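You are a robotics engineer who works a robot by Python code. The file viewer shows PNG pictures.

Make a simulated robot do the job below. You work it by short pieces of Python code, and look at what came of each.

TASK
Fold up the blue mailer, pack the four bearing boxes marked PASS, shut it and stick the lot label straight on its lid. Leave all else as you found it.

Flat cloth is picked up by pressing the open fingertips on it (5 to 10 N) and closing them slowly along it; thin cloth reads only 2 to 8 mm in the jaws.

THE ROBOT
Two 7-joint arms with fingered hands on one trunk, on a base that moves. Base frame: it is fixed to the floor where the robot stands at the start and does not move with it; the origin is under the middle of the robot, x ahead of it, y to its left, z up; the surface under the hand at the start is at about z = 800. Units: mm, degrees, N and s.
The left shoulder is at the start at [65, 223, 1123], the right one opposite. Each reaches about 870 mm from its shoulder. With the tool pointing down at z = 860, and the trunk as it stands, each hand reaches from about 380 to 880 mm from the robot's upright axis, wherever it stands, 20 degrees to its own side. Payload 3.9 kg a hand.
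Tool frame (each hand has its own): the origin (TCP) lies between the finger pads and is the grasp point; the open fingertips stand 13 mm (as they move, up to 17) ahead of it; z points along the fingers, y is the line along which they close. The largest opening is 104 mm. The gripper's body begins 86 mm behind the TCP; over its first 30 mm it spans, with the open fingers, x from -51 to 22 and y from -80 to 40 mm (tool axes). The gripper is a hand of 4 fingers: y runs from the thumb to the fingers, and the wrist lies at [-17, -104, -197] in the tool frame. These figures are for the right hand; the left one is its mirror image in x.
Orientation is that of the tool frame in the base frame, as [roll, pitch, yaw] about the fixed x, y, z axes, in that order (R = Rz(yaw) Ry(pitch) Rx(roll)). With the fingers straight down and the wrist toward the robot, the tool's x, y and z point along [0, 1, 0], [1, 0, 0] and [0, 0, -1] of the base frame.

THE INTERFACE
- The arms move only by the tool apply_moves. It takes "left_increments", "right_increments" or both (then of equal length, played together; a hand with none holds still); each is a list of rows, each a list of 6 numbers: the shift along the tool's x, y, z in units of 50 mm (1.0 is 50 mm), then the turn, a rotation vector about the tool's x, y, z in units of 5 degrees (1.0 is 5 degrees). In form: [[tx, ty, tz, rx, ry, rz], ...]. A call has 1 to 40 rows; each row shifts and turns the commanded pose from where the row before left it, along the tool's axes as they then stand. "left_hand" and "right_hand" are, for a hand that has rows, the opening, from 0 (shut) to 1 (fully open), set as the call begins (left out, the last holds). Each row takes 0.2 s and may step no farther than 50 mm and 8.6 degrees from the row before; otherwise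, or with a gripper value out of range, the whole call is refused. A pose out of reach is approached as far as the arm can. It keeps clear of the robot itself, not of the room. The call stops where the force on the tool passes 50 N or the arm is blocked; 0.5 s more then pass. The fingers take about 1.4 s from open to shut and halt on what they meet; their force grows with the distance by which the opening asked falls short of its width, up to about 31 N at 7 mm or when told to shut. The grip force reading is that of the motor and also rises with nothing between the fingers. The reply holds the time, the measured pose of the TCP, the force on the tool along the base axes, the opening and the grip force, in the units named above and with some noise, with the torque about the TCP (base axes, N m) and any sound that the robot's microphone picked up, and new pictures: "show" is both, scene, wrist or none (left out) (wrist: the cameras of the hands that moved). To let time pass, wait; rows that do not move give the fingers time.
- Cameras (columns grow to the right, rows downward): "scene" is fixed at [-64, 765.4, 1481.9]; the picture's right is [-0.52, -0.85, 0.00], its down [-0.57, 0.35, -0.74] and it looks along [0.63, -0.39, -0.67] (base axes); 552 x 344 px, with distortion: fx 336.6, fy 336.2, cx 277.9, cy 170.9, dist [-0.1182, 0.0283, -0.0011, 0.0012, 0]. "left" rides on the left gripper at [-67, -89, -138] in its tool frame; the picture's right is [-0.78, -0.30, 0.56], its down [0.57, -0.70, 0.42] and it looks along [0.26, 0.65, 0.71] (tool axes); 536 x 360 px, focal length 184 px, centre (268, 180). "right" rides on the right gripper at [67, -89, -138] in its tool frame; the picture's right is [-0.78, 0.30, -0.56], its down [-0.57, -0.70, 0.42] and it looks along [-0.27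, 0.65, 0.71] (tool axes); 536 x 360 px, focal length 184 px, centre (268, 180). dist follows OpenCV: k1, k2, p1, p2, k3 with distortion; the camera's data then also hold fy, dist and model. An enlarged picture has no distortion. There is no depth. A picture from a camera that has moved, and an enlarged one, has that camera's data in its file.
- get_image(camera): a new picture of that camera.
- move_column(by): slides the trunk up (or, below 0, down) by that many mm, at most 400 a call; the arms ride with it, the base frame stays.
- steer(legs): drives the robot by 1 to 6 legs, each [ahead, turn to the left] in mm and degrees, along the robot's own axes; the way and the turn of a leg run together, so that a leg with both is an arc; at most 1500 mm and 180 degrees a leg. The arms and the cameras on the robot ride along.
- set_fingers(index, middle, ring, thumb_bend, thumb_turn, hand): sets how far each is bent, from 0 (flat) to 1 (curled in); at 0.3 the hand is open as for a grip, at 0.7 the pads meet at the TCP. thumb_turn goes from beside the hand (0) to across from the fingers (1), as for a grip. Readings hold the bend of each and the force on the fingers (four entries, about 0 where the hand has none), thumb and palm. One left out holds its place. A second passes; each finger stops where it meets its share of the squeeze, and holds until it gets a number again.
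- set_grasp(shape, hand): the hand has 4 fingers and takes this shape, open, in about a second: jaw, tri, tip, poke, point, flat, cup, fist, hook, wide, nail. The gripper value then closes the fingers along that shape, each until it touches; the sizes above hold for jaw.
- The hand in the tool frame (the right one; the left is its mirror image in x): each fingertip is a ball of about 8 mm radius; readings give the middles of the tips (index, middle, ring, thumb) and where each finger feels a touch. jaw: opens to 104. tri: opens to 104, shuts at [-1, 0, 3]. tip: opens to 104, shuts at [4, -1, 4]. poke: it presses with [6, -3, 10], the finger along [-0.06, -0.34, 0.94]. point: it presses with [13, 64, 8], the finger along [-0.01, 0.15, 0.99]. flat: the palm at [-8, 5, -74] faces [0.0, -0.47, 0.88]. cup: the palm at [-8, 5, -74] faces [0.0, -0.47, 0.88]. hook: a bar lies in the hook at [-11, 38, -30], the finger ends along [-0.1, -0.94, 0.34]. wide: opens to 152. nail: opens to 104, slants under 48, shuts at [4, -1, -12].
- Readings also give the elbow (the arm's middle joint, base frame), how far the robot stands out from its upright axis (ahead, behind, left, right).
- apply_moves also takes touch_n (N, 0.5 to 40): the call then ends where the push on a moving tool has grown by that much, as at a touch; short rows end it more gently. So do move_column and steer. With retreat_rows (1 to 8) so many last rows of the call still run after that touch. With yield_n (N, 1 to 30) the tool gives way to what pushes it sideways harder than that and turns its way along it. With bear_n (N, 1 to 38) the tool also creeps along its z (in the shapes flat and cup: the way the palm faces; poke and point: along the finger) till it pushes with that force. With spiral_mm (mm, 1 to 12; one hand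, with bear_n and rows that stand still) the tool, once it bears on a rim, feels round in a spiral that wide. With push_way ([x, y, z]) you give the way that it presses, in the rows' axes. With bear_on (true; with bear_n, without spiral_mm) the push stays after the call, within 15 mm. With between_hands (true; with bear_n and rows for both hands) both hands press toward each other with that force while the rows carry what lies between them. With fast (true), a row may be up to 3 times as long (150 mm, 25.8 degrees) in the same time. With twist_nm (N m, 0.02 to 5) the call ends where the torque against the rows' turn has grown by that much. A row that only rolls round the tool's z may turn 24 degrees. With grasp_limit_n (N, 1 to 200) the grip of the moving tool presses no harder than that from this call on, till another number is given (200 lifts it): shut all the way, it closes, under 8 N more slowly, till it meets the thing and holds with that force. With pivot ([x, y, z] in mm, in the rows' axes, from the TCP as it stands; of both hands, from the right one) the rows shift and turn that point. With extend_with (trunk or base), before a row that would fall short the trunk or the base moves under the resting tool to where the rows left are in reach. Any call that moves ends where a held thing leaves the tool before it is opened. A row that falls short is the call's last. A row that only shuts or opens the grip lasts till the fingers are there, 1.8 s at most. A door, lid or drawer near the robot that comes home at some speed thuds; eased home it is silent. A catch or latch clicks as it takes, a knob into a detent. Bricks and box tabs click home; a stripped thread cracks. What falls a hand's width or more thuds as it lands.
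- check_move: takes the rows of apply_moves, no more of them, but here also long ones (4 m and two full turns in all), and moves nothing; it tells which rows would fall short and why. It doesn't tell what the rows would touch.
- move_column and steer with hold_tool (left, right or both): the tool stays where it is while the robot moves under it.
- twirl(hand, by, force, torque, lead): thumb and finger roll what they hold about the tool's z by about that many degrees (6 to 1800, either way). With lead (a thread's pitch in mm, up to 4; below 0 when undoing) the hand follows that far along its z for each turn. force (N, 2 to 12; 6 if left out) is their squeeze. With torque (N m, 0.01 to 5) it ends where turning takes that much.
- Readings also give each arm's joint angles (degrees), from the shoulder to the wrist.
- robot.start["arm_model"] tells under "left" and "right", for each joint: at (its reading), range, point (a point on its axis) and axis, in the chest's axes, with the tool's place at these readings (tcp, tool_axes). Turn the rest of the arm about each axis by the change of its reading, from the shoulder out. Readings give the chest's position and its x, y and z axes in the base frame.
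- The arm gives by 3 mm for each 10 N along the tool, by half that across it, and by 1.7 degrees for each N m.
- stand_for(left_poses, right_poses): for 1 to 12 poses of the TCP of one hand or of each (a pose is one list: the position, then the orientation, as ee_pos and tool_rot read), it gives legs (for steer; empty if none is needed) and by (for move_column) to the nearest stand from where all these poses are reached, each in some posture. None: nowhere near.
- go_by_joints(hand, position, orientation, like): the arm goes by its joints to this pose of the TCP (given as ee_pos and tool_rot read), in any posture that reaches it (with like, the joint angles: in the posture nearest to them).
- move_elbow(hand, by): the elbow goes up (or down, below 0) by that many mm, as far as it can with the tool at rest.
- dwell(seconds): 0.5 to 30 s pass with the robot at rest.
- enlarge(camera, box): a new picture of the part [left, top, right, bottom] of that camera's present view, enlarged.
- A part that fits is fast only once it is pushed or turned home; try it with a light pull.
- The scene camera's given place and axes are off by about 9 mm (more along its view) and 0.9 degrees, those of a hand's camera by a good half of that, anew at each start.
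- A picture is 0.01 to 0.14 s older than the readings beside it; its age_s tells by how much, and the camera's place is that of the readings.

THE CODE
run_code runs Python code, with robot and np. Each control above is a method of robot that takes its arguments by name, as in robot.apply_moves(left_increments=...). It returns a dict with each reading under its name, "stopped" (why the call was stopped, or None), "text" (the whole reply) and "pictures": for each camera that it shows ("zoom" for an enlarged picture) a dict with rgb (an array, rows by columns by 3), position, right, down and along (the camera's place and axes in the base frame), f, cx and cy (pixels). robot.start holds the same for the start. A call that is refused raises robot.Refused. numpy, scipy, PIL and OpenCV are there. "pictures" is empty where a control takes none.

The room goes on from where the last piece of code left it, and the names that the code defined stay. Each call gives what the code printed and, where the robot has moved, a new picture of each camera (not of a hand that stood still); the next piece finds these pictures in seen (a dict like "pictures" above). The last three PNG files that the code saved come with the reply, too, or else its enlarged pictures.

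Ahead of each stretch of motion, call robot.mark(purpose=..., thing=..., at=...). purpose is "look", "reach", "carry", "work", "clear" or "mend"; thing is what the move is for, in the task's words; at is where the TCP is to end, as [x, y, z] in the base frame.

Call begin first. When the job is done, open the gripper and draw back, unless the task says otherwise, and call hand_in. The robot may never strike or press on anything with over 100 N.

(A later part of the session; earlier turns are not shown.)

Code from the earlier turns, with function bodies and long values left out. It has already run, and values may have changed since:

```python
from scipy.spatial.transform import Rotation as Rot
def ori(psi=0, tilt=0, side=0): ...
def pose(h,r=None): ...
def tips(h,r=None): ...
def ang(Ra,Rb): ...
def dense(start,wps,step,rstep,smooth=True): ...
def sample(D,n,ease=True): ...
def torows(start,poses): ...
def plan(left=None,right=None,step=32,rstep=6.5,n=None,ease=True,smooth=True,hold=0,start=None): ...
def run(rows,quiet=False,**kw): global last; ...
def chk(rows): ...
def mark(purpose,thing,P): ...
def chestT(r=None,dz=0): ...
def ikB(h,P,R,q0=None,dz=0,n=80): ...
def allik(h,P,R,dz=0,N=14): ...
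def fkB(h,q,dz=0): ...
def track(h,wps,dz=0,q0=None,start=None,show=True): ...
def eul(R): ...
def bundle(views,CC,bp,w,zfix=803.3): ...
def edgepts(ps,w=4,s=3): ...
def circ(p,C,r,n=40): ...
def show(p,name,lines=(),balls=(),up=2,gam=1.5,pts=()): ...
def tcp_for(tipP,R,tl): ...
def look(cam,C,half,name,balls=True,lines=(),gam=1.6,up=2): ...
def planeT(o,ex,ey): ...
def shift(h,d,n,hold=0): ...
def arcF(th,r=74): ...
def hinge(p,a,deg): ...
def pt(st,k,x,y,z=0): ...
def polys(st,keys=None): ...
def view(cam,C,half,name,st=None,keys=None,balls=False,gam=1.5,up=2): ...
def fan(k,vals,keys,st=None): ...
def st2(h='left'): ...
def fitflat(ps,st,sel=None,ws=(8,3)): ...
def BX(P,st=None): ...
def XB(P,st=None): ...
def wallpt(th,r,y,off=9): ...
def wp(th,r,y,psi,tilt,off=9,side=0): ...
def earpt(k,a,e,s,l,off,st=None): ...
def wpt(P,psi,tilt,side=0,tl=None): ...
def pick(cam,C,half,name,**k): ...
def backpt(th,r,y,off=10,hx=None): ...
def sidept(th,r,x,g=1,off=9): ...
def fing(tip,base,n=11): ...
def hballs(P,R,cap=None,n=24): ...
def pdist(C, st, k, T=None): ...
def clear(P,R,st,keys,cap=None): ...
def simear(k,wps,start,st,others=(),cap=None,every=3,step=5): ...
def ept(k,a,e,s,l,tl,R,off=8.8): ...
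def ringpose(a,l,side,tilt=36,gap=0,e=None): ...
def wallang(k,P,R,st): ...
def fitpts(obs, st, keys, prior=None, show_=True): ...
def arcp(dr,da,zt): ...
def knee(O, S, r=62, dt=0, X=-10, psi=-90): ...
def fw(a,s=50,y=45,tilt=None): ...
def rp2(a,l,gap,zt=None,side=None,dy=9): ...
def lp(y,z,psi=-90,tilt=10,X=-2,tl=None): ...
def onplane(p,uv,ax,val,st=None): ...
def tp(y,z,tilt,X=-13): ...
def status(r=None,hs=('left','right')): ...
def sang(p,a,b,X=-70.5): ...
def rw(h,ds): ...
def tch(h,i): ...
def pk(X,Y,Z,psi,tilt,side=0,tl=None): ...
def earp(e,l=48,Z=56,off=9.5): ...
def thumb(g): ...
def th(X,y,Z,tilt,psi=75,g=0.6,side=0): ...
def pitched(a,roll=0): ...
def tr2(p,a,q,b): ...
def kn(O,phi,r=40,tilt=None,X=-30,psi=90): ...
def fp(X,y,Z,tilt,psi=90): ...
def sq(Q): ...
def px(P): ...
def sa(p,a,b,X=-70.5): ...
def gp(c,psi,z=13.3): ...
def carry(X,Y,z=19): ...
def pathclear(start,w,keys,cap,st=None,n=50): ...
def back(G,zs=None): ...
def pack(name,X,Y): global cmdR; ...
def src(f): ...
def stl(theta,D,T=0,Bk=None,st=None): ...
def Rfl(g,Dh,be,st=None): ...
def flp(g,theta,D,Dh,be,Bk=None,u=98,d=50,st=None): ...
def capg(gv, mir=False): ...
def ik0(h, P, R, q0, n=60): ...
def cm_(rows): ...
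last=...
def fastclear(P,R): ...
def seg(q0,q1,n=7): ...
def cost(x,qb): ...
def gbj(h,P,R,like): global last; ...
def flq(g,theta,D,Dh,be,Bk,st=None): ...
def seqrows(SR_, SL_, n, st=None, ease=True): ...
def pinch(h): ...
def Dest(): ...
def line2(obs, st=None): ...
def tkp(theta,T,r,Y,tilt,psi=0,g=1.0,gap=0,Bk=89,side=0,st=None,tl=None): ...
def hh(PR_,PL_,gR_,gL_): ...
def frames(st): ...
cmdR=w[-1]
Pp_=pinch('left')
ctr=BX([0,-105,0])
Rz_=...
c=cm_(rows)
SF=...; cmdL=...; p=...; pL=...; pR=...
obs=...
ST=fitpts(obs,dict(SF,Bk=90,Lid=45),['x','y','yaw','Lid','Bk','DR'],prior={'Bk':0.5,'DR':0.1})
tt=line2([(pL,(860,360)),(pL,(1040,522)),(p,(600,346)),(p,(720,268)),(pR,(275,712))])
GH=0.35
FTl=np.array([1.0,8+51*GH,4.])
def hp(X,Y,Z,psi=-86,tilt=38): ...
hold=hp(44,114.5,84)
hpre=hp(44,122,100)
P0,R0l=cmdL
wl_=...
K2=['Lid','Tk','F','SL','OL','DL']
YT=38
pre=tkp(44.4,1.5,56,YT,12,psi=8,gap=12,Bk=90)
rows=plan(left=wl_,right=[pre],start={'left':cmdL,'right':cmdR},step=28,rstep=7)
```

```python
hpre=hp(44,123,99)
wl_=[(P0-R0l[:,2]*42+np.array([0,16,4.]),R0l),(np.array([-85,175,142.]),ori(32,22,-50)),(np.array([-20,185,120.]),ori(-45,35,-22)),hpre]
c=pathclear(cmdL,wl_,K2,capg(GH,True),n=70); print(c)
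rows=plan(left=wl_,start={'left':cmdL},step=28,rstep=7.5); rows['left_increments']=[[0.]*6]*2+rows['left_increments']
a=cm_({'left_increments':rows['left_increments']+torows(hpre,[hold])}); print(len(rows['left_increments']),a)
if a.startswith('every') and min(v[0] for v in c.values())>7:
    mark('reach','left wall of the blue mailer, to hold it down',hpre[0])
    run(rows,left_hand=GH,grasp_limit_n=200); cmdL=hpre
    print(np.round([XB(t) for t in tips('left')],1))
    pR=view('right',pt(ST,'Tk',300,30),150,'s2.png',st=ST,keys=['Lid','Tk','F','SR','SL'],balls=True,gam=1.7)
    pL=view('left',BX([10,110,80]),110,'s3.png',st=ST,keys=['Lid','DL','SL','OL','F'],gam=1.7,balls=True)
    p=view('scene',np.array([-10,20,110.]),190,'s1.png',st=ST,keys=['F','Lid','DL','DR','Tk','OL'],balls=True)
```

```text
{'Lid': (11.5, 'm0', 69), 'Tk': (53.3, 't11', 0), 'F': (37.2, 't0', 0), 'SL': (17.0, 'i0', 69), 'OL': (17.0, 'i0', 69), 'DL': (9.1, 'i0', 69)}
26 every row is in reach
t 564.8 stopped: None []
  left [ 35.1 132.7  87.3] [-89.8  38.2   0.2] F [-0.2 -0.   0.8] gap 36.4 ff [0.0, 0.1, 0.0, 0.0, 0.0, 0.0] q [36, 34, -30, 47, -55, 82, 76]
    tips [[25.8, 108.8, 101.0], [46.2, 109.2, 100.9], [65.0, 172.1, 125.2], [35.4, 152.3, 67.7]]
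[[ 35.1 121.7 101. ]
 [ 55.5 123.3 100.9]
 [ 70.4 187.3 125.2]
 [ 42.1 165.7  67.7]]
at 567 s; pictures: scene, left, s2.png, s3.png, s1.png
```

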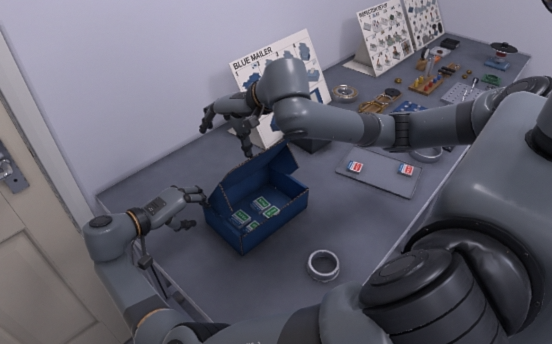

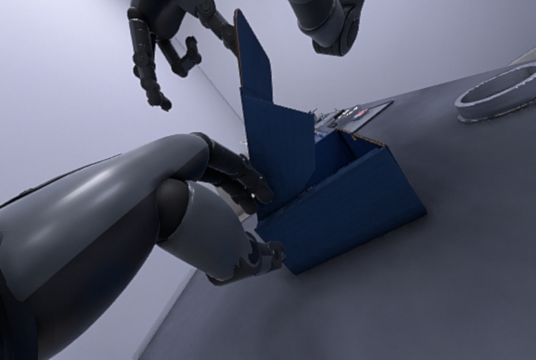

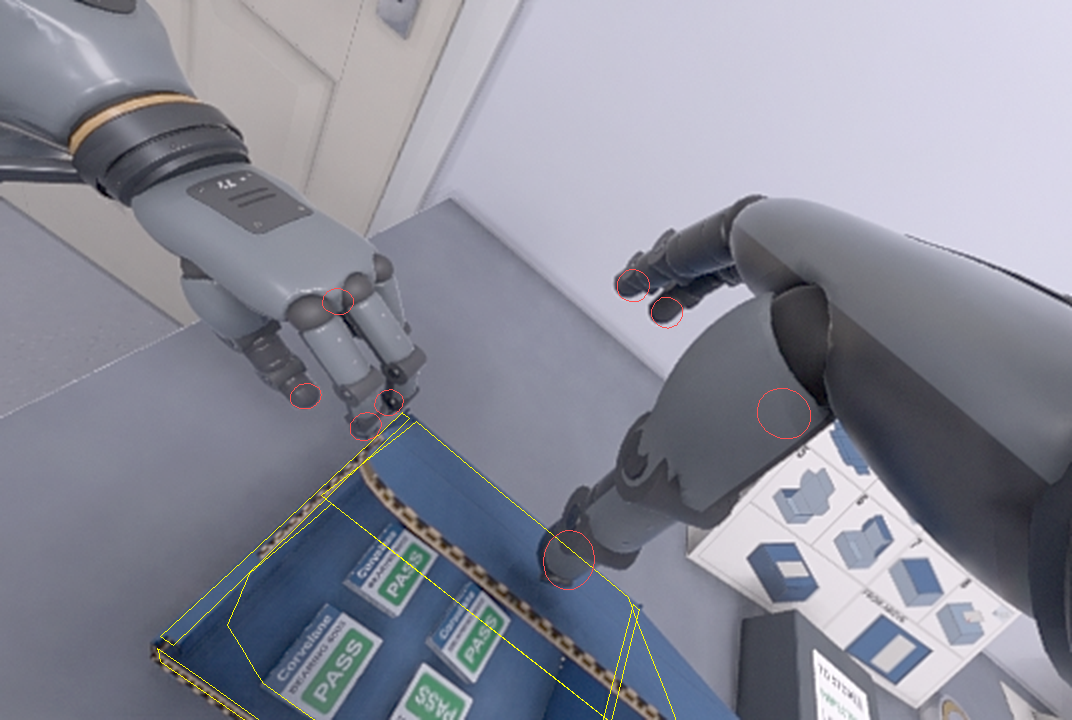

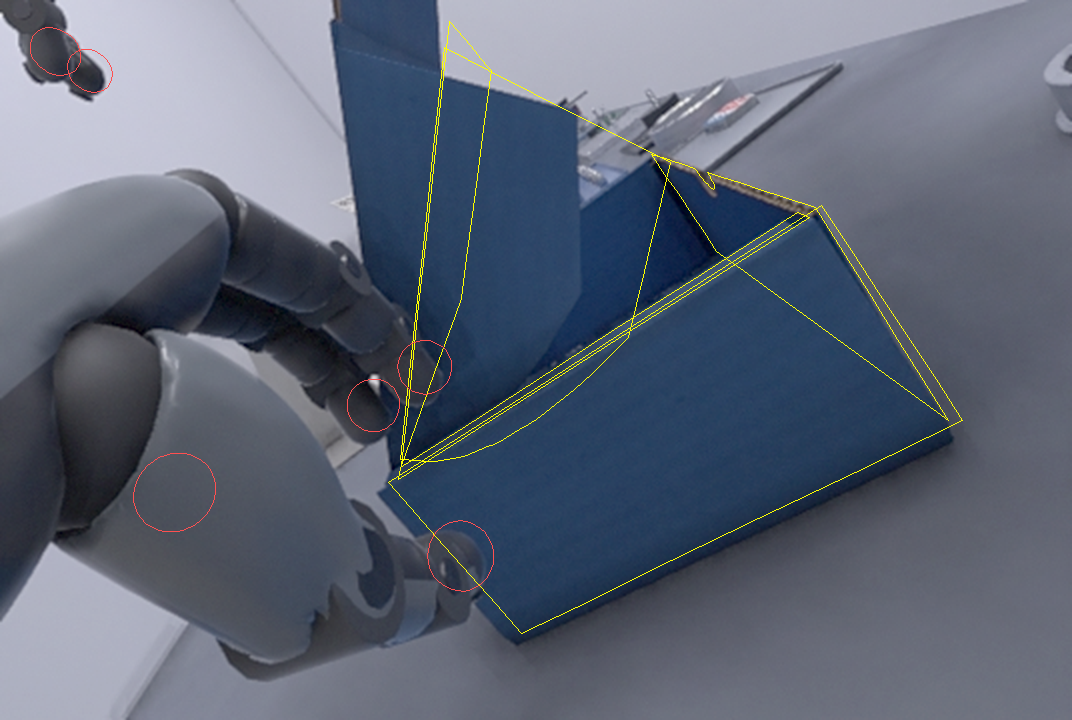

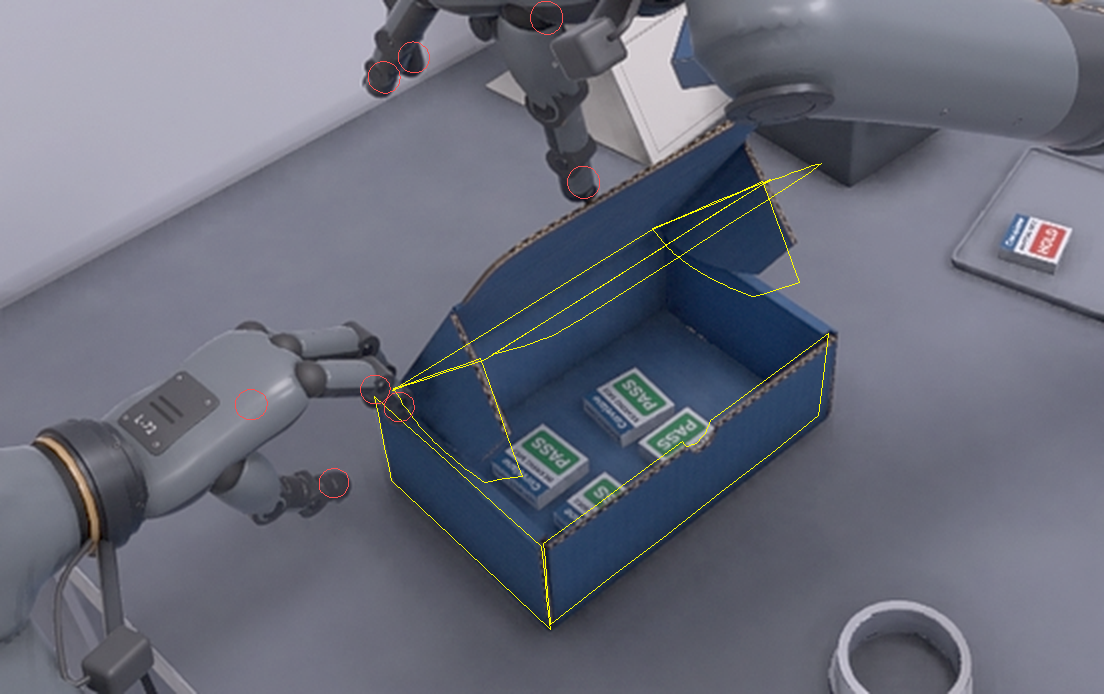

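```python
status(); print(last['right_touch'])
pL2=look('left',BX([0,60,150]),150,'s3.png',balls=False,gam=2.0)
ps2=look('scene',BX([30,-100,110]),70,'s1.png',balls=False,gam=2.1)
ps3=look('scene',BX([30,110,100]),70,'s2.png',balls=False,gam=2.1)
```

```text
t 564.8 stopped: None []
  left [ 35.1 132.7  87.3] [-89.8  38.2   0.2] F [-0.2 -0.   0.8] gap 36.4 ff [0.0, 0.1, 0.0, 0.0, 0.0, 0.0] q [36, 34, -30, 47, -55, 82, 76]
    tips [[25.8, 108.8, 101.0], [46.2, 109.2, 100.9], [65.0, 172.1, 125.2], [35.4, 152.3, 67.7]]
  right [ 20.6  30.1 255.6] [ 7.8 12.1 -0.2] F [-0.4 -0.6  0.2] gap 93.6 ff [0.0, 0.0, 0.0, 0.0, 0.1, 0.0] q [47, 22, -46, 113, 11, -95, 56]
    tips [[76.4, 50.0, 265.5], [81.4, 26.5, 264.1], [6.7, -2.0, 306.7], [-38.4, 21.4, 241.3]]
Traceback (most recent call last):
  File "code249", line 1, in <module>
    status(); print(last['right_touch'])
                    ~~~~^^^^^^^^^^^^^^^
KeyError: 'right_touch'
at 567 s; pictures: none, as the robot has not moved
```

```python
pL2=look('left',BX([0,60,150]),150,'s3.png',balls=False,gam=2.0)
ps2=look('scene',BX([30,-100,110]),70,'s1.png',balls=False,gam=2.1)
ps3=look('scene',BX([30,110,100]),70,'s2.png',balls=False,gam=2.1)
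```

```text
at 572 s; pictures: s3.png, s1.png, s2.png
```

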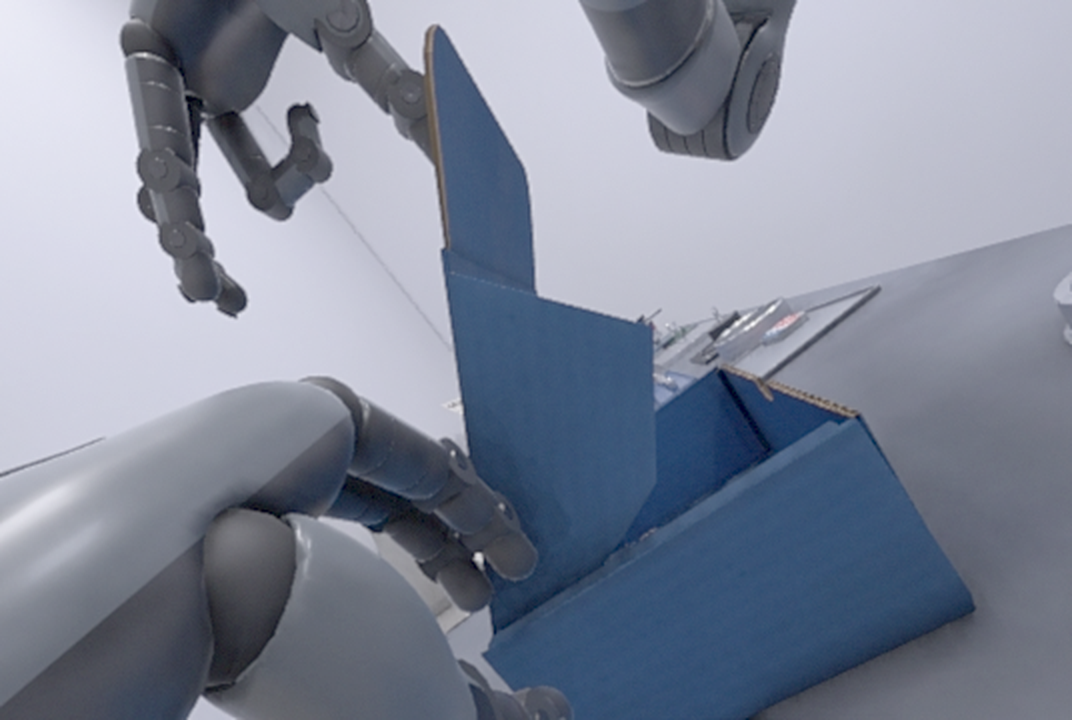

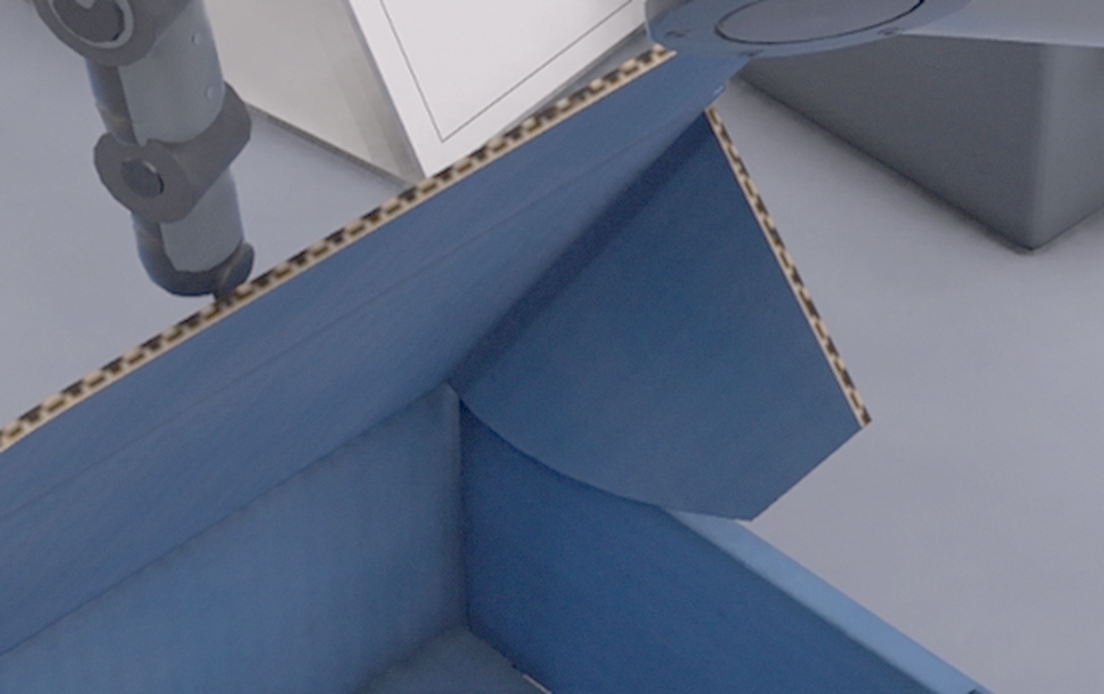

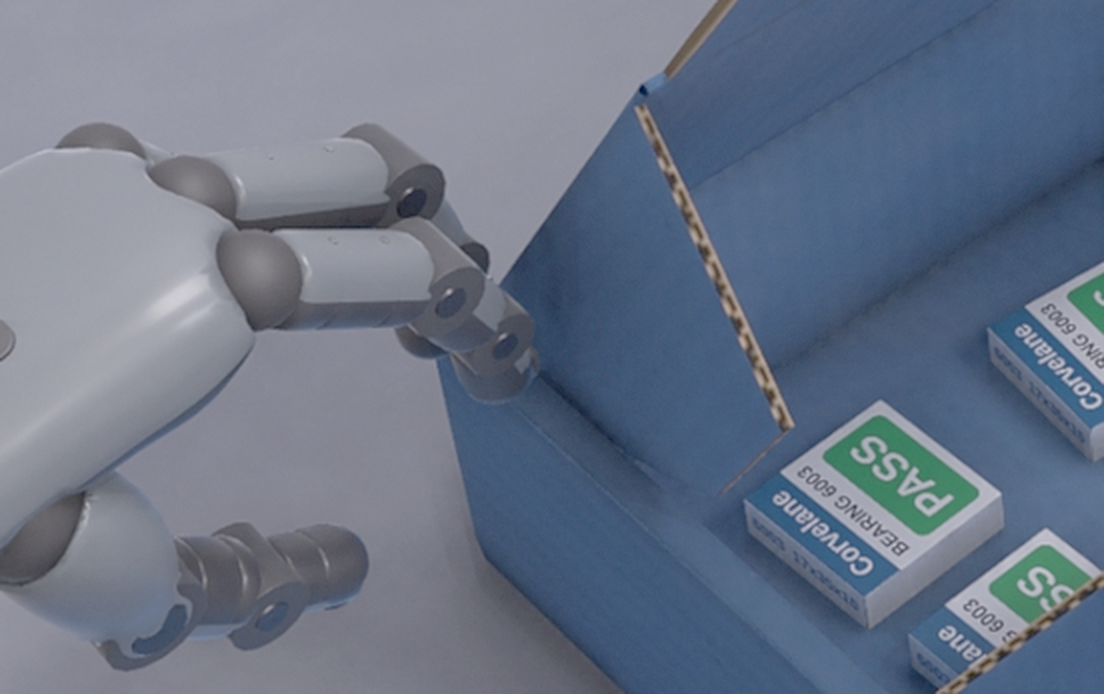

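```python
obs=[(pL2,(444,250),'Lid',(287.5,103.5,-2)),(pL2,(650,323),'DL',(258,169,-2)),(pL2,(656,490),'DL',(207,169,-2)),(pL2,(973,607),'OL',(-74.5,113,-2.2)),(pL2,(484,654),'OL',(74.5,189.5,-2.2)),(pL2,(860,416),'OL',(-74.5,189.5,-2.2)),
 (p,(457,306),'Lid',(287.5,103.5,-2)),(p,(796,241),'DR',(258,-169)),(p,(836,335),'OR',(-74.5,-189.5,-2.2)),(p,(550,628),'OL',(-74.5,113,-2.2)),(p,(390,481),'OL',(74.5,113,-2.2)),(p,(747,140),'DR',(281,-103.5)),(pR,(151,641),'OL',(-74.5,189.5,-2.2)),(pR,(642,606),'OR',(74.5,-189.5,-2.2))]
ST=fitpts(obs,dict(ST,Lid=30),['x','y','yaw','Lid','Bk','DR','DL'],prior={'Bk':0.3,'DR':0.1,'DL':0.1})
print('theta',180-ST['Bk']-ST['Lid'], line2([(pL2,(480,100)),(pL2,(510,146)),(p,(600,197)),(p,(690,146)),(pR,(450,555)),(pR,(600,672))]),XB(pt(ST,'Tk',355,0,-0.75)))
print(np.round([XB(t) for t in tips('left')],1))
```

```text
{'x': -15.9, 'y': -11.8, 'yaw': -4.1, 'Lid': 30.2, 'Bk': 92.6, 'DR': 85.3, 'DL': 71.5} res [0.7 0.7 1.3 3.6 2.4 1.  2.4 0.7 2.9 3.  0.3 3.2 1.2 1.9]
theta 57.18287945994753 (array([-44.9, 246.3]), array([ 1.3,  0.3, -0.7, -0.4,  1.7,  0.8])) [-45.05447352  -0.         248.15511932]
[[ 32.9 123.3 101. ]
 [ 53.2 125.1 100.9]
 [ 67.5 189.3 125.2]
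 [ 39.4 167.4  67.7]]
at 572 s; pictures: none, as the robot has not moved
```

```python
ST.update(DL=86,Bk=91,Lid=31.3)
P,R=pose('left'); off=cmdL[0]-P; tpL=np.array(last['left_fingertips']); FTl=(tpL[0]+tpL[1])/2
h1_=hp(44,115,87,psi=-89.5); h1_=(h1_[0]+off,h1_[1]); print(np.round(off,1))
mark('work','blue mailer, held down by its left wall',h1_[0]-np.array([0,0,5.]))
rows=plan(left=[((cmdL[0]+h1_[0])/2+np.array([0,-2,2.]),h1_[1]),h1_],start={'left':cmdL},step=7)
run(rows); cmdL=h1_
print(np.round([XB(t) for t in tips('left')],1))
dn=cmdL[1].T@np.array([0,0,-1.])
run({'left_increments':[[0.]*6]*6},bear_n=12,bear_on=True,push_way=[float(v) for v in dn])
print(np.round([XB(t) for t in tips('left')],1),tch('left',0),tch('left',1))
pL=view('left',BX([0,90,130]),150,'s3.png',st=ST,keys=['Lid','DL','SL','OL','F','Tk'],gam=1.9,balls=True)
p=view('scene',np.array([-10,20,110.]),190,'s1.png',st=ST,keys=['F','Lid','DL','DR','Tk','OL'],balls=True)
```

```text
[-1.7 -0.3 -1. ]
t 573.2 stopped: None []
  left [ 38.3 124.3  72.7] [-93.3  38.5   0.2] F [0.8 2.2 0.9] gap 36.4 ff [0.0, 2.1, 0.0, 0.0, 0.1, 0.0] q [41, 30, -32, 38, -55, 86, 71]
    tips [[27.5, 101.1, 86.6], [47.6, 101.7, 85.4], [70.5, 162.0, 110.4], [39.7, 143.8, 53.0]]
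[[ 35.2 115.7  86.6]
 [ 55.2 117.8  85.4]
 [ 73.7 179.6 110.4]
 [ 44.3 159.2  53. ]]
t 575.1 stopped: None ['left_still pressing with: 12']
  left [ 38.4 124.7  67.7] [-93.8  39.    0.7] F [ 0.7  4.  11.6] gap 36.9 ff [0.1, 13.6, 0.0, 0.0, 0.0, 0.1] q [42, 29, -33, 34, -54, 87, 68]
    tips [[27.6, 102.4, 80.5], [47.8, 100.8, 82.6], [70.7, 162.5, 105.4], [40.1, 144.0, 47.9]]
[[ 35.2 117.   80.5]
 [ 55.4 116.9  82.6]
 [ 73.8 180.1 105.4]
 [ 44.7 159.4  47.9]] None [ 52.2 111.9  73.2]
at 577 s; pictures: scene, left, s3.png, s1.png
```

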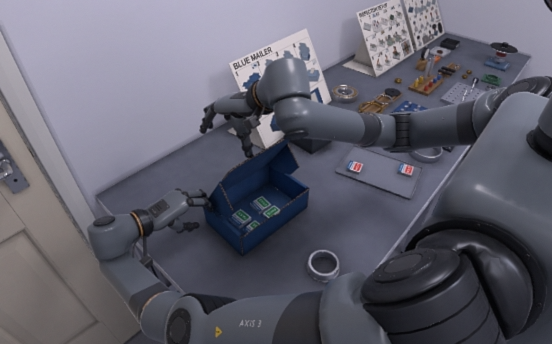

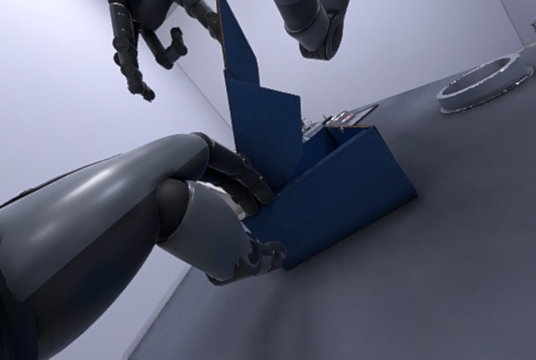

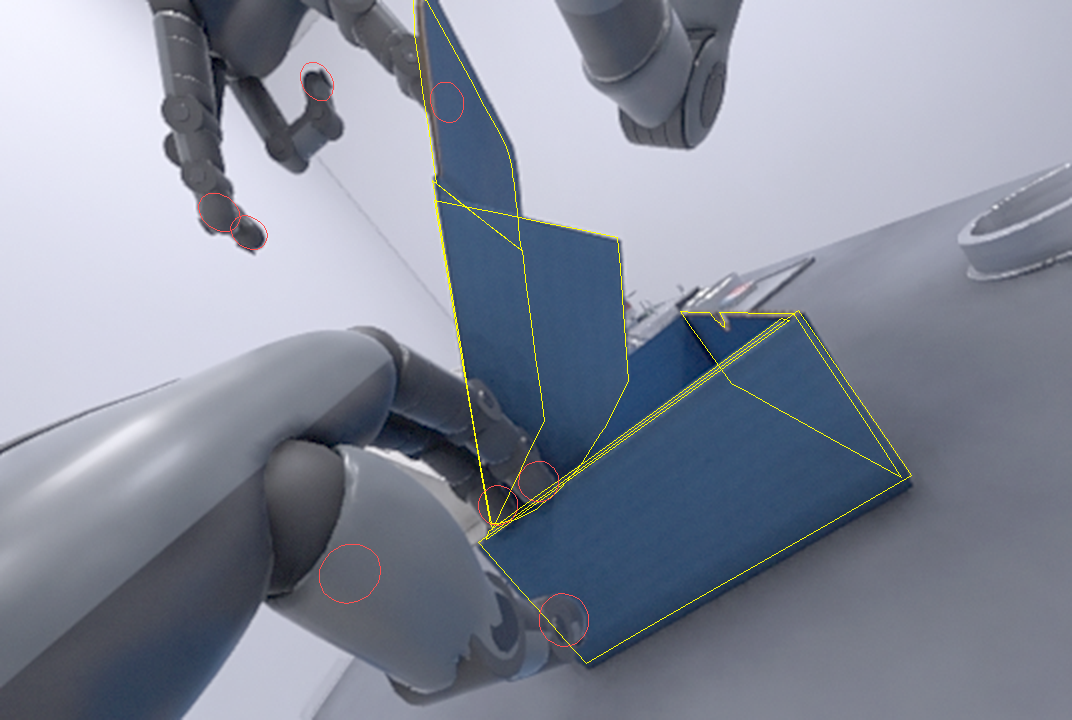

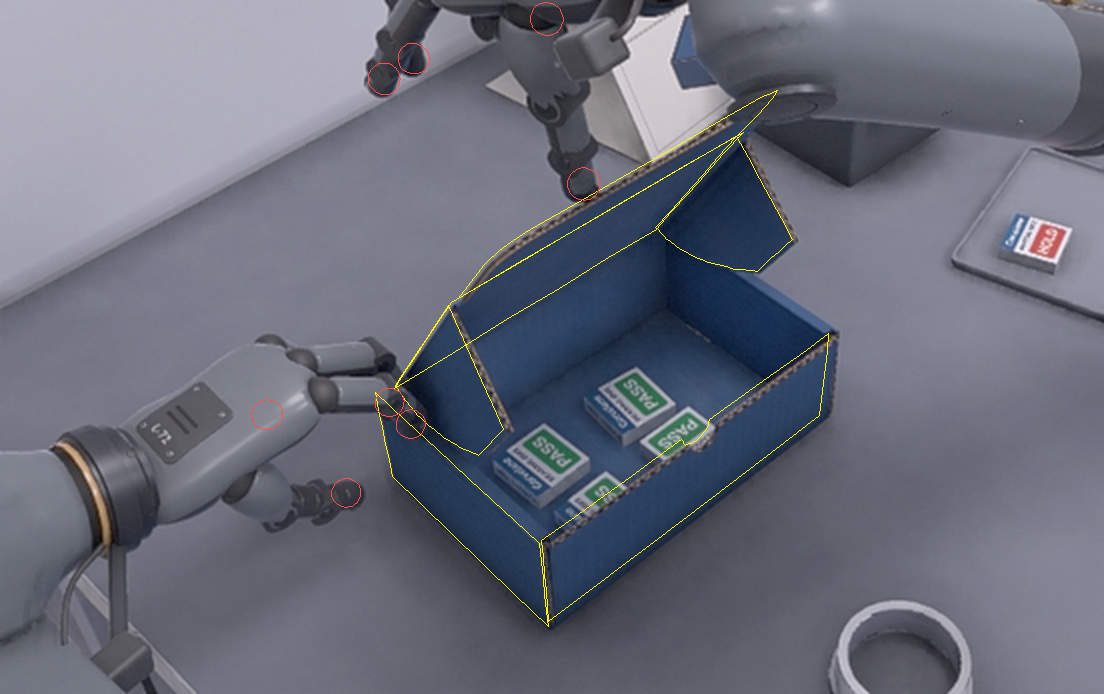

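```python
ST.update(y=-12.3,x=-16.3)
tl3=np.array(last['right_fingertips'][3]); print(tl3,np.round((np.linalg.inv(frames(ST)['Tk'])@np.r_[tips('right')[3],1])[:3],1))
YT=36
def tk2(th_,T,r,tilt): return tkp(th_,T,r,YT,tilt,psi=11,Bk=90.5,tl=tl3,gap=1.0)
w=[tk2(56,6,57,12),tk2(53,18,58,11),tk2(50,32,59,10)]
rows=plan(right=w,start={'right':cmdR},step=9,rstep=4); c=cm_(rows); print(len(rows['right_increments']),c,hh(w[-1],pose('left'),1,GH))
mark('work','tuck of the blue mailer lid',w[-1][0])
run(rows); cmdR=w[-1]; status(hs=['left']); print(last.get('right_touch'), tch('right',3))
S_=stl(50,86,T=32,Bk=90.5)
pL=view('left',BX([-30,90,130]),150,'s3.png',st=S_,keys=['Lid','DL','OL','F','Tk'],gam=1.9,balls=True)
p=view('scene',np.array([-10,20,110.]),190,'s1.png',st=S_,keys=['F','Lid','DL','DR','Tk','OL'],balls=True)
```

```text
[ -0.6 -61.3   1.4] [339.8  32.7  -9.5]
8 every row is in reach (102, 'i0', 'mk3')
t 581.8 stopped: None ['left_still pressing with: 12']
  right [-25.   35.7 222. ] [ 7.  10.  -0.2] F [ 0.3 -0.1  0.4] gap 90.6 ff [0.0, 0.0, 0.1, 0.0, 0.4, 0.0] q [42, 22, -51, 119, 8, -98, 61]
    tips [[31.4, 54.8, 229.8], [36.0, 31.3, 228.3], [-37.5, 4.0, 273.7], [-77.1, 29.7, 211.2]]
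t 581.8 stopped: None ['left_still pressing with: 12']
  left [ 37.2 125.1  67.5] [-93.7  39.    0.6] F [ 0.1  3.  11.3] gap 36.9 ff [8.5, 3.9, 0.0, 0.1, 0.0, 0.0] q [42, 29, -33, 34, -54, 87, 68]
    tips [[26.5, 102.7, 80.3], [46.6, 100.9, 80.5], [69.4, 162.9, 105.1], [38.8, 144.4, 47.7]]
[None, None, None, [5.0, -61.3, 9.4]] [-70.7  40.8 202. ]
at 584 s; pictures: scene, right, s3.png, s1.png
```

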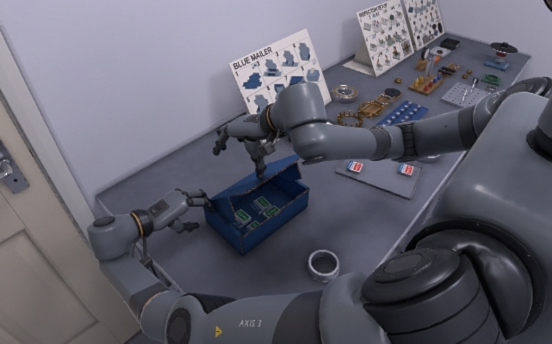

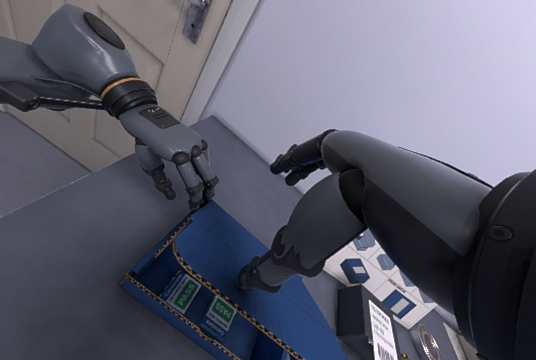

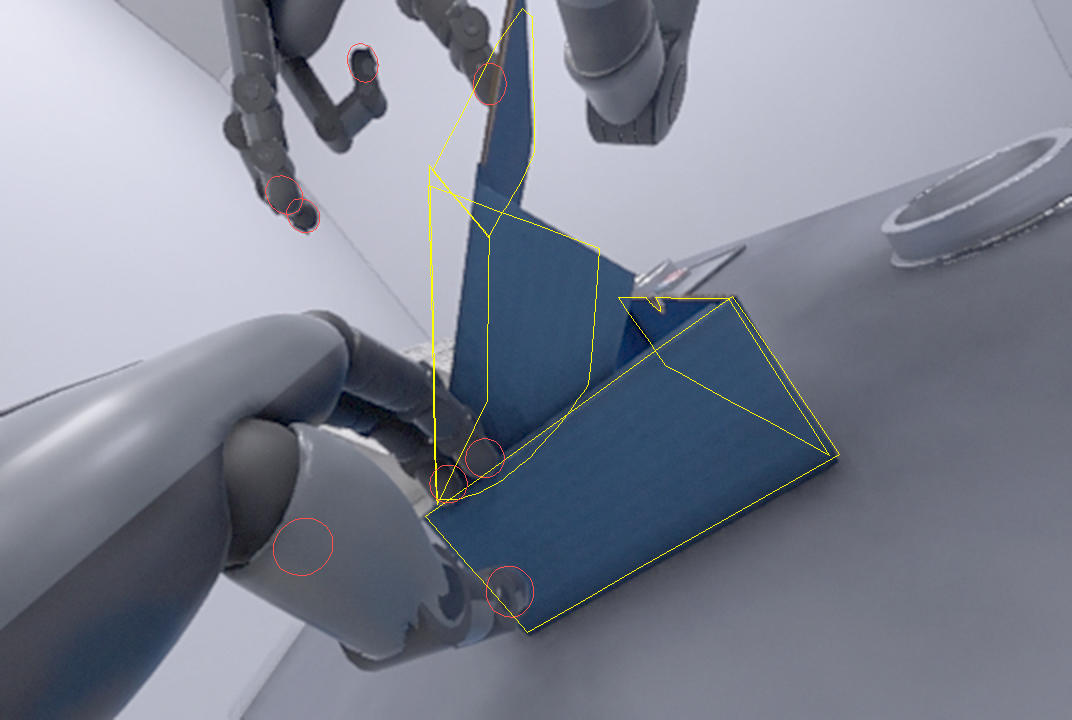

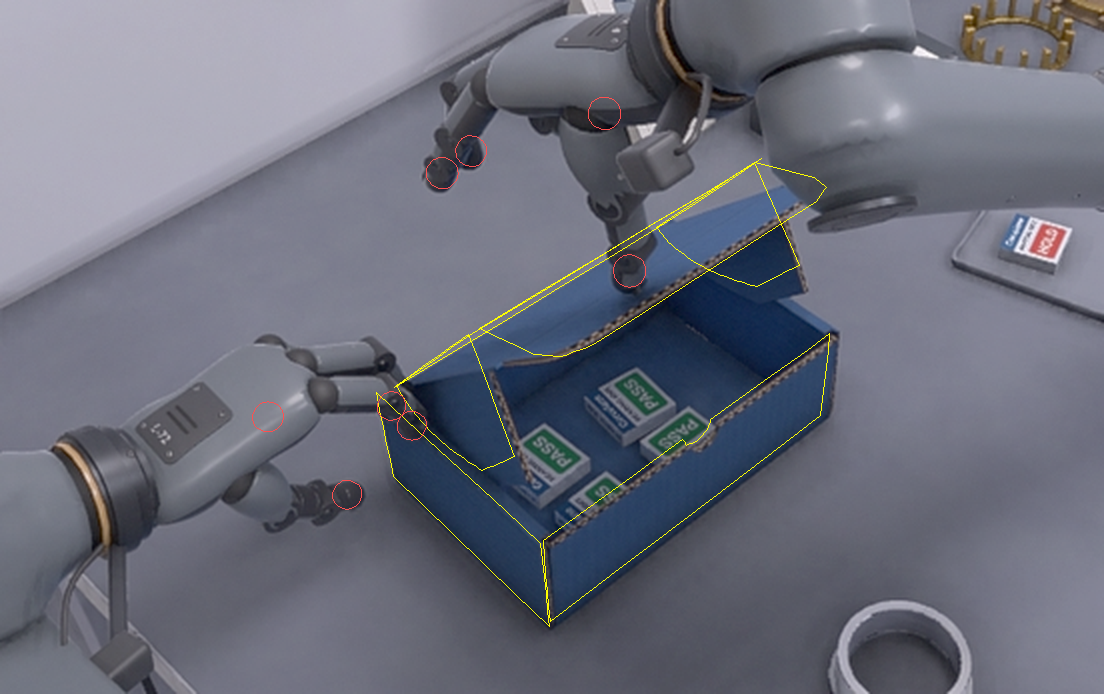

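```python
from scipy.optimize import brentq
def Tful(th_,Bk=90.5):
    Fp=pt(ST,'F',-147,36,-2.25)
    def f(T):
        q=np.linalg.inv(frames(stl(th_,86,T=T,Bk=Bk))['Tk'])@np.r_[Fp,1]; return q[2]-0.75
    T=brentq(f,-20,130); q=np.linalg.inv(frames(stl(th_,86,T=T,Bk=Bk))['Tk'])@np.r_[Fp,1]
    return T,q[0]-287.5
print(np.round(XB(pt(ST,'F',-147,36,-2.25)),1), np.round(XB(pt(stl(0,86,Bk=90.5),'Lid',287.5,36,-0.75)),1))
for th_ in (1,2,3,4,5,6,8,10,15,20,25,27): print(th_,np.round(Tful(th_),1))
wA=[tk2(33,4,55,14),tk2(22,6,58,18),tk2(10,9,60,22),tk2(2,12,61,25),tk2(3,30,59,27),tk2(4.5,46,56.5,29)]
for P,(a,b) in zip(wA,[(33,4),(22,6),(10,9),(2,12),(3,30),(4.5,46)]):
    print(np.round(P[0]),np.round(XB(P[0]+P[1]@tl3)),hh(P,pose('left'),1,GH),{k:v[:2] for k,v in clear(*P,stl(a,86,T=b,Bk=90.5),['Lid','F'],cap=capg(1.0)).items()})
track('right',wA)
```

```text
[-76.2  36.2  73.6] [-69.   36.2  73.1]
1 [4.9 7.3]
2 [23.5  8.4]
3 [37.7 10. ]
4 [48.2 11.9]
5 [55.9 14. ]
6 [61.7 16.3]
8 [69.9 20.9]
10 [75.5 25.7]
15 [84.4 37.9]
20 [90.1 50.2]
25 [94.6 62.5]
27 [96.2 67.4]
[-44.  38. 203.] [-89.  36. 186.] (91, 'i0', 'i7') {'Lid': (45.6, 't0'), 'F': (103.5, 't0')}
[-68.  39. 173.] [-112.   36.  152.] (77, 'i0', 'i7') {'Lid': (48.6, 't0'), 'F': (76.7, 't0')}
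[-84.  40. 134.] [-127.   36.  109.] (69, 'i0', 'i7') {'Lid': (50.7, 't0'), 'F': (52.6, 't0')}
[-90.  40. 105.] [-131.   36.   78.] (67, 'i0', 'i5') {'Lid': (41.0, 'i0'), 'F': (46.1, 't0')}
[-86.  40.  92.] [-126.   36.   63.] (64, 'i0', 'i3') {'Lid': (28.4, 'i0'), 'F': (41.5, 't0')}
[-79.  39.  85.] [-118.   36.   55.] (59, 'i0', 'i3') {'Lid': (21.6, 'i0'), 'F': (33.2, 't0')}
right end q [16, 26, -67, 114, -39, -72, 76] worst margin 19 err 0.0 elbow [-391. -315.  151.]
at 584 s; pictures: none, as the robot has not moved
```

```python
rows=plan(right=wA,start={'right':cmdR},step=15,rstep=4); c=cm_(rows); print(len(rows['right_increments']),c)
mark('work','tuck of the blue mailer lid',wA[-1][0])
run(rows); cmdR=wA[-1]; status(hs=['left']); print(last.get('right_touch'), tch('right',3))
S_=stl(4.5,86,T=48,Bk=90.5)
pL=view('left',BX([-40,90,70]),130,'s3.png',st=S_,keys=['Lid','OL','F','Tk'],gam=1.9,balls=True)
p=view('scene',np.array([-30,10,70.]),160,'s1.png',st=S_,keys=['F','Lid','Tk','OL'],balls=True)
pR=view('right',BX([-70,40,70]),110,'s2.png',st=S_,keys=['Lid','Tk','F','SL'],balls=True,gam=1.7)
```

```text
12 every row is in reach
t 588.7 stopped: None ['left_still pressing with: 12']
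  right [-79.3  39.8  86.8] [ 7.1 28.7  0.1] F [-1.7 -0.4  6.8] gap 89.6 ff [0.0, 0.1, 0.0, 0.0, 6.3, 0.0] q [26, 31, -74, 115, -33, -77, 84]
    tips [[-28.4, 58.2, 112.9], [-23.4, 34.8, 112.0], [-107.2, 5.9, 130.5], [-127.4, 34.4, 58.7]]
t 588.7 stopped: None ['left_still pressing with: 12']
  left [ 37.  124.8  67.7] [-93.6  39.    0.5] F [ 1.5  2.4 12.3] gap 36.4 ff [11.3, 3.3, 0.1, 0.0, 0.1, 0.0] q [42, 29, -33, 34, -54, 87, 68]
    tips [[26.3, 102.5, 80.5], [46.5, 100.6, 80.6], [69.2, 162.7, 105.2], [38.6, 144.1, 47.9]]
[None, None, None, [-4.3, -60.3, 9.2]] [-113.3   33.9   49.7]
at 592 s; pictures: scene, right, s3.png, s1.png, s2.png
```

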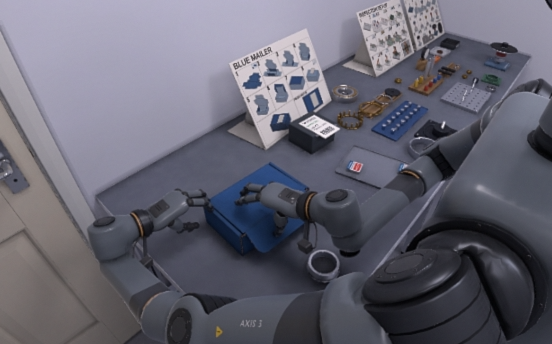

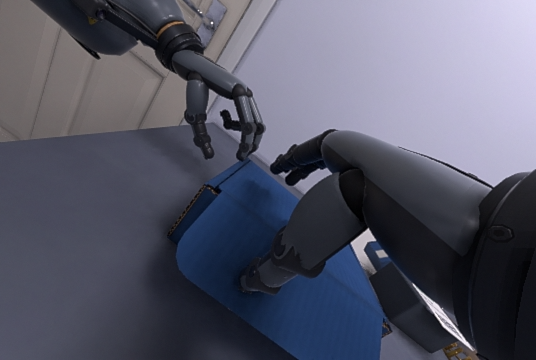

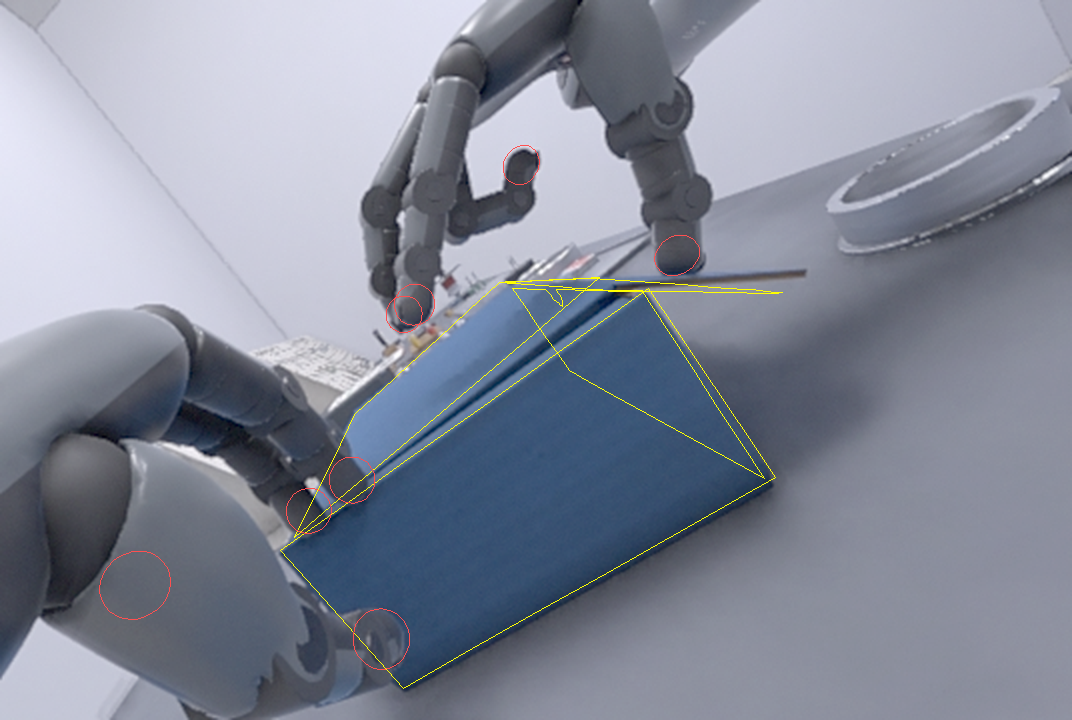

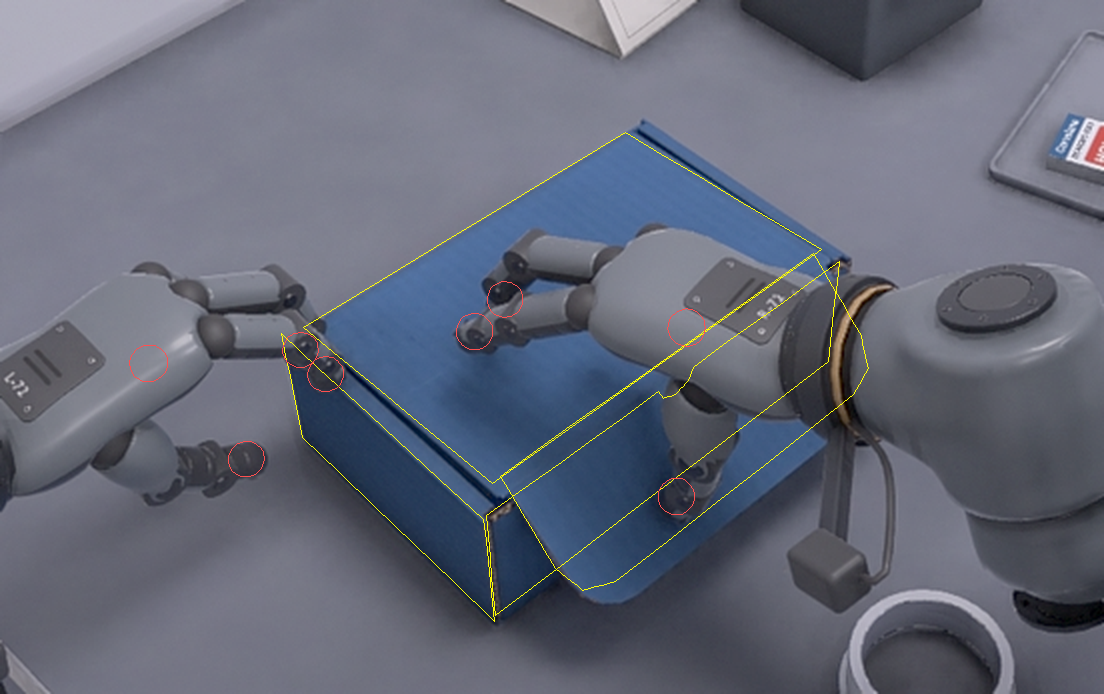

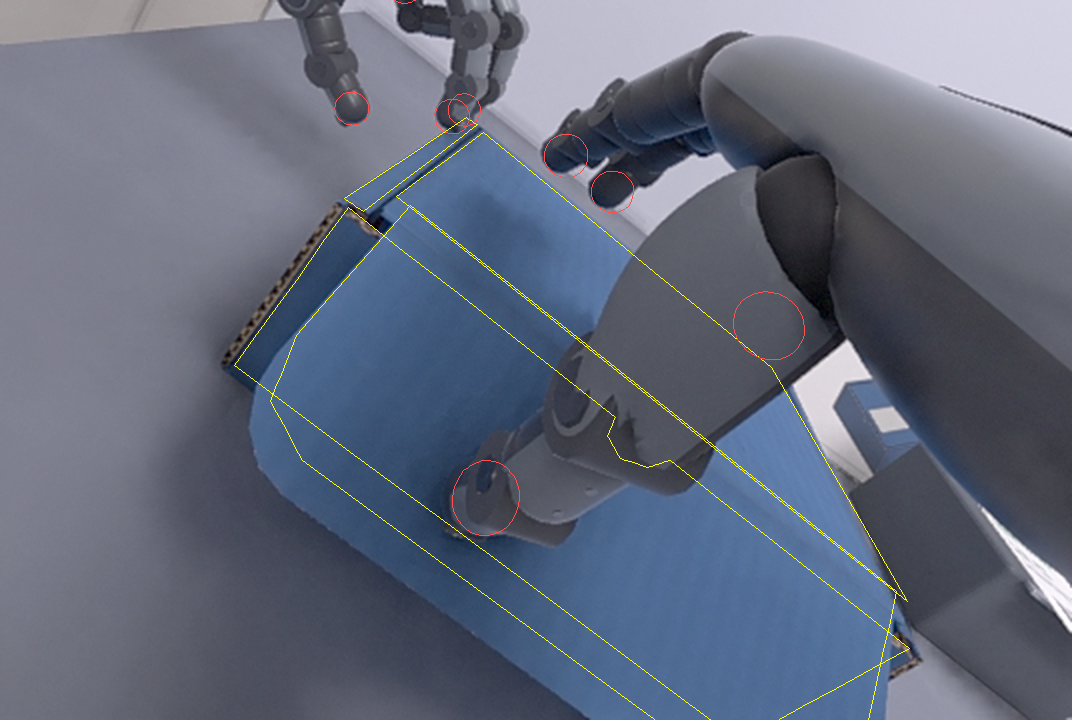

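```python
print('tip',line2([(pR,(330,530)),(pR,(560,702)),(p,(700,548)),(p,(800,468)),(pL,(790,273))]))
print('corner',np.round(XB(tr2(pL,(615,283),p,(503,494))),1),np.round(XB(tr2(pL,(615,283),pR,(386,217))),1))
print('wall corner',np.round(XB(tr2(pL,(649,291),pR,(340,203))),1))
print('thumb',np.round(XB(tips('right')[3]),1))
pz=look('left',BX([-70,100,75]),40,'s3.png',balls=False,gam=2.1)
pz2=look('right',BX([-70,100,75]),35,'s2.png',balls=False,gam=2.0)
```

```text
tip (array([-128.9,   37. ]), array([-1.3, -0.6,  1. ,  1. , -0.3]))
[-72.3 101.9  78.3] [0.4 0.4]
[-72.1 102.4  78.3] [0.5 0.5]
corner [-72.3 101.9  78.3] [-72.1 102.4  78.3]
[-74.5 115.2  73.4] [0.1 0.1]
wall corner [-74.5 115.2  73.4]
thumb [-114.2   38.6   58.7]
at 595 s; pictures: s3.png, s2.png
```

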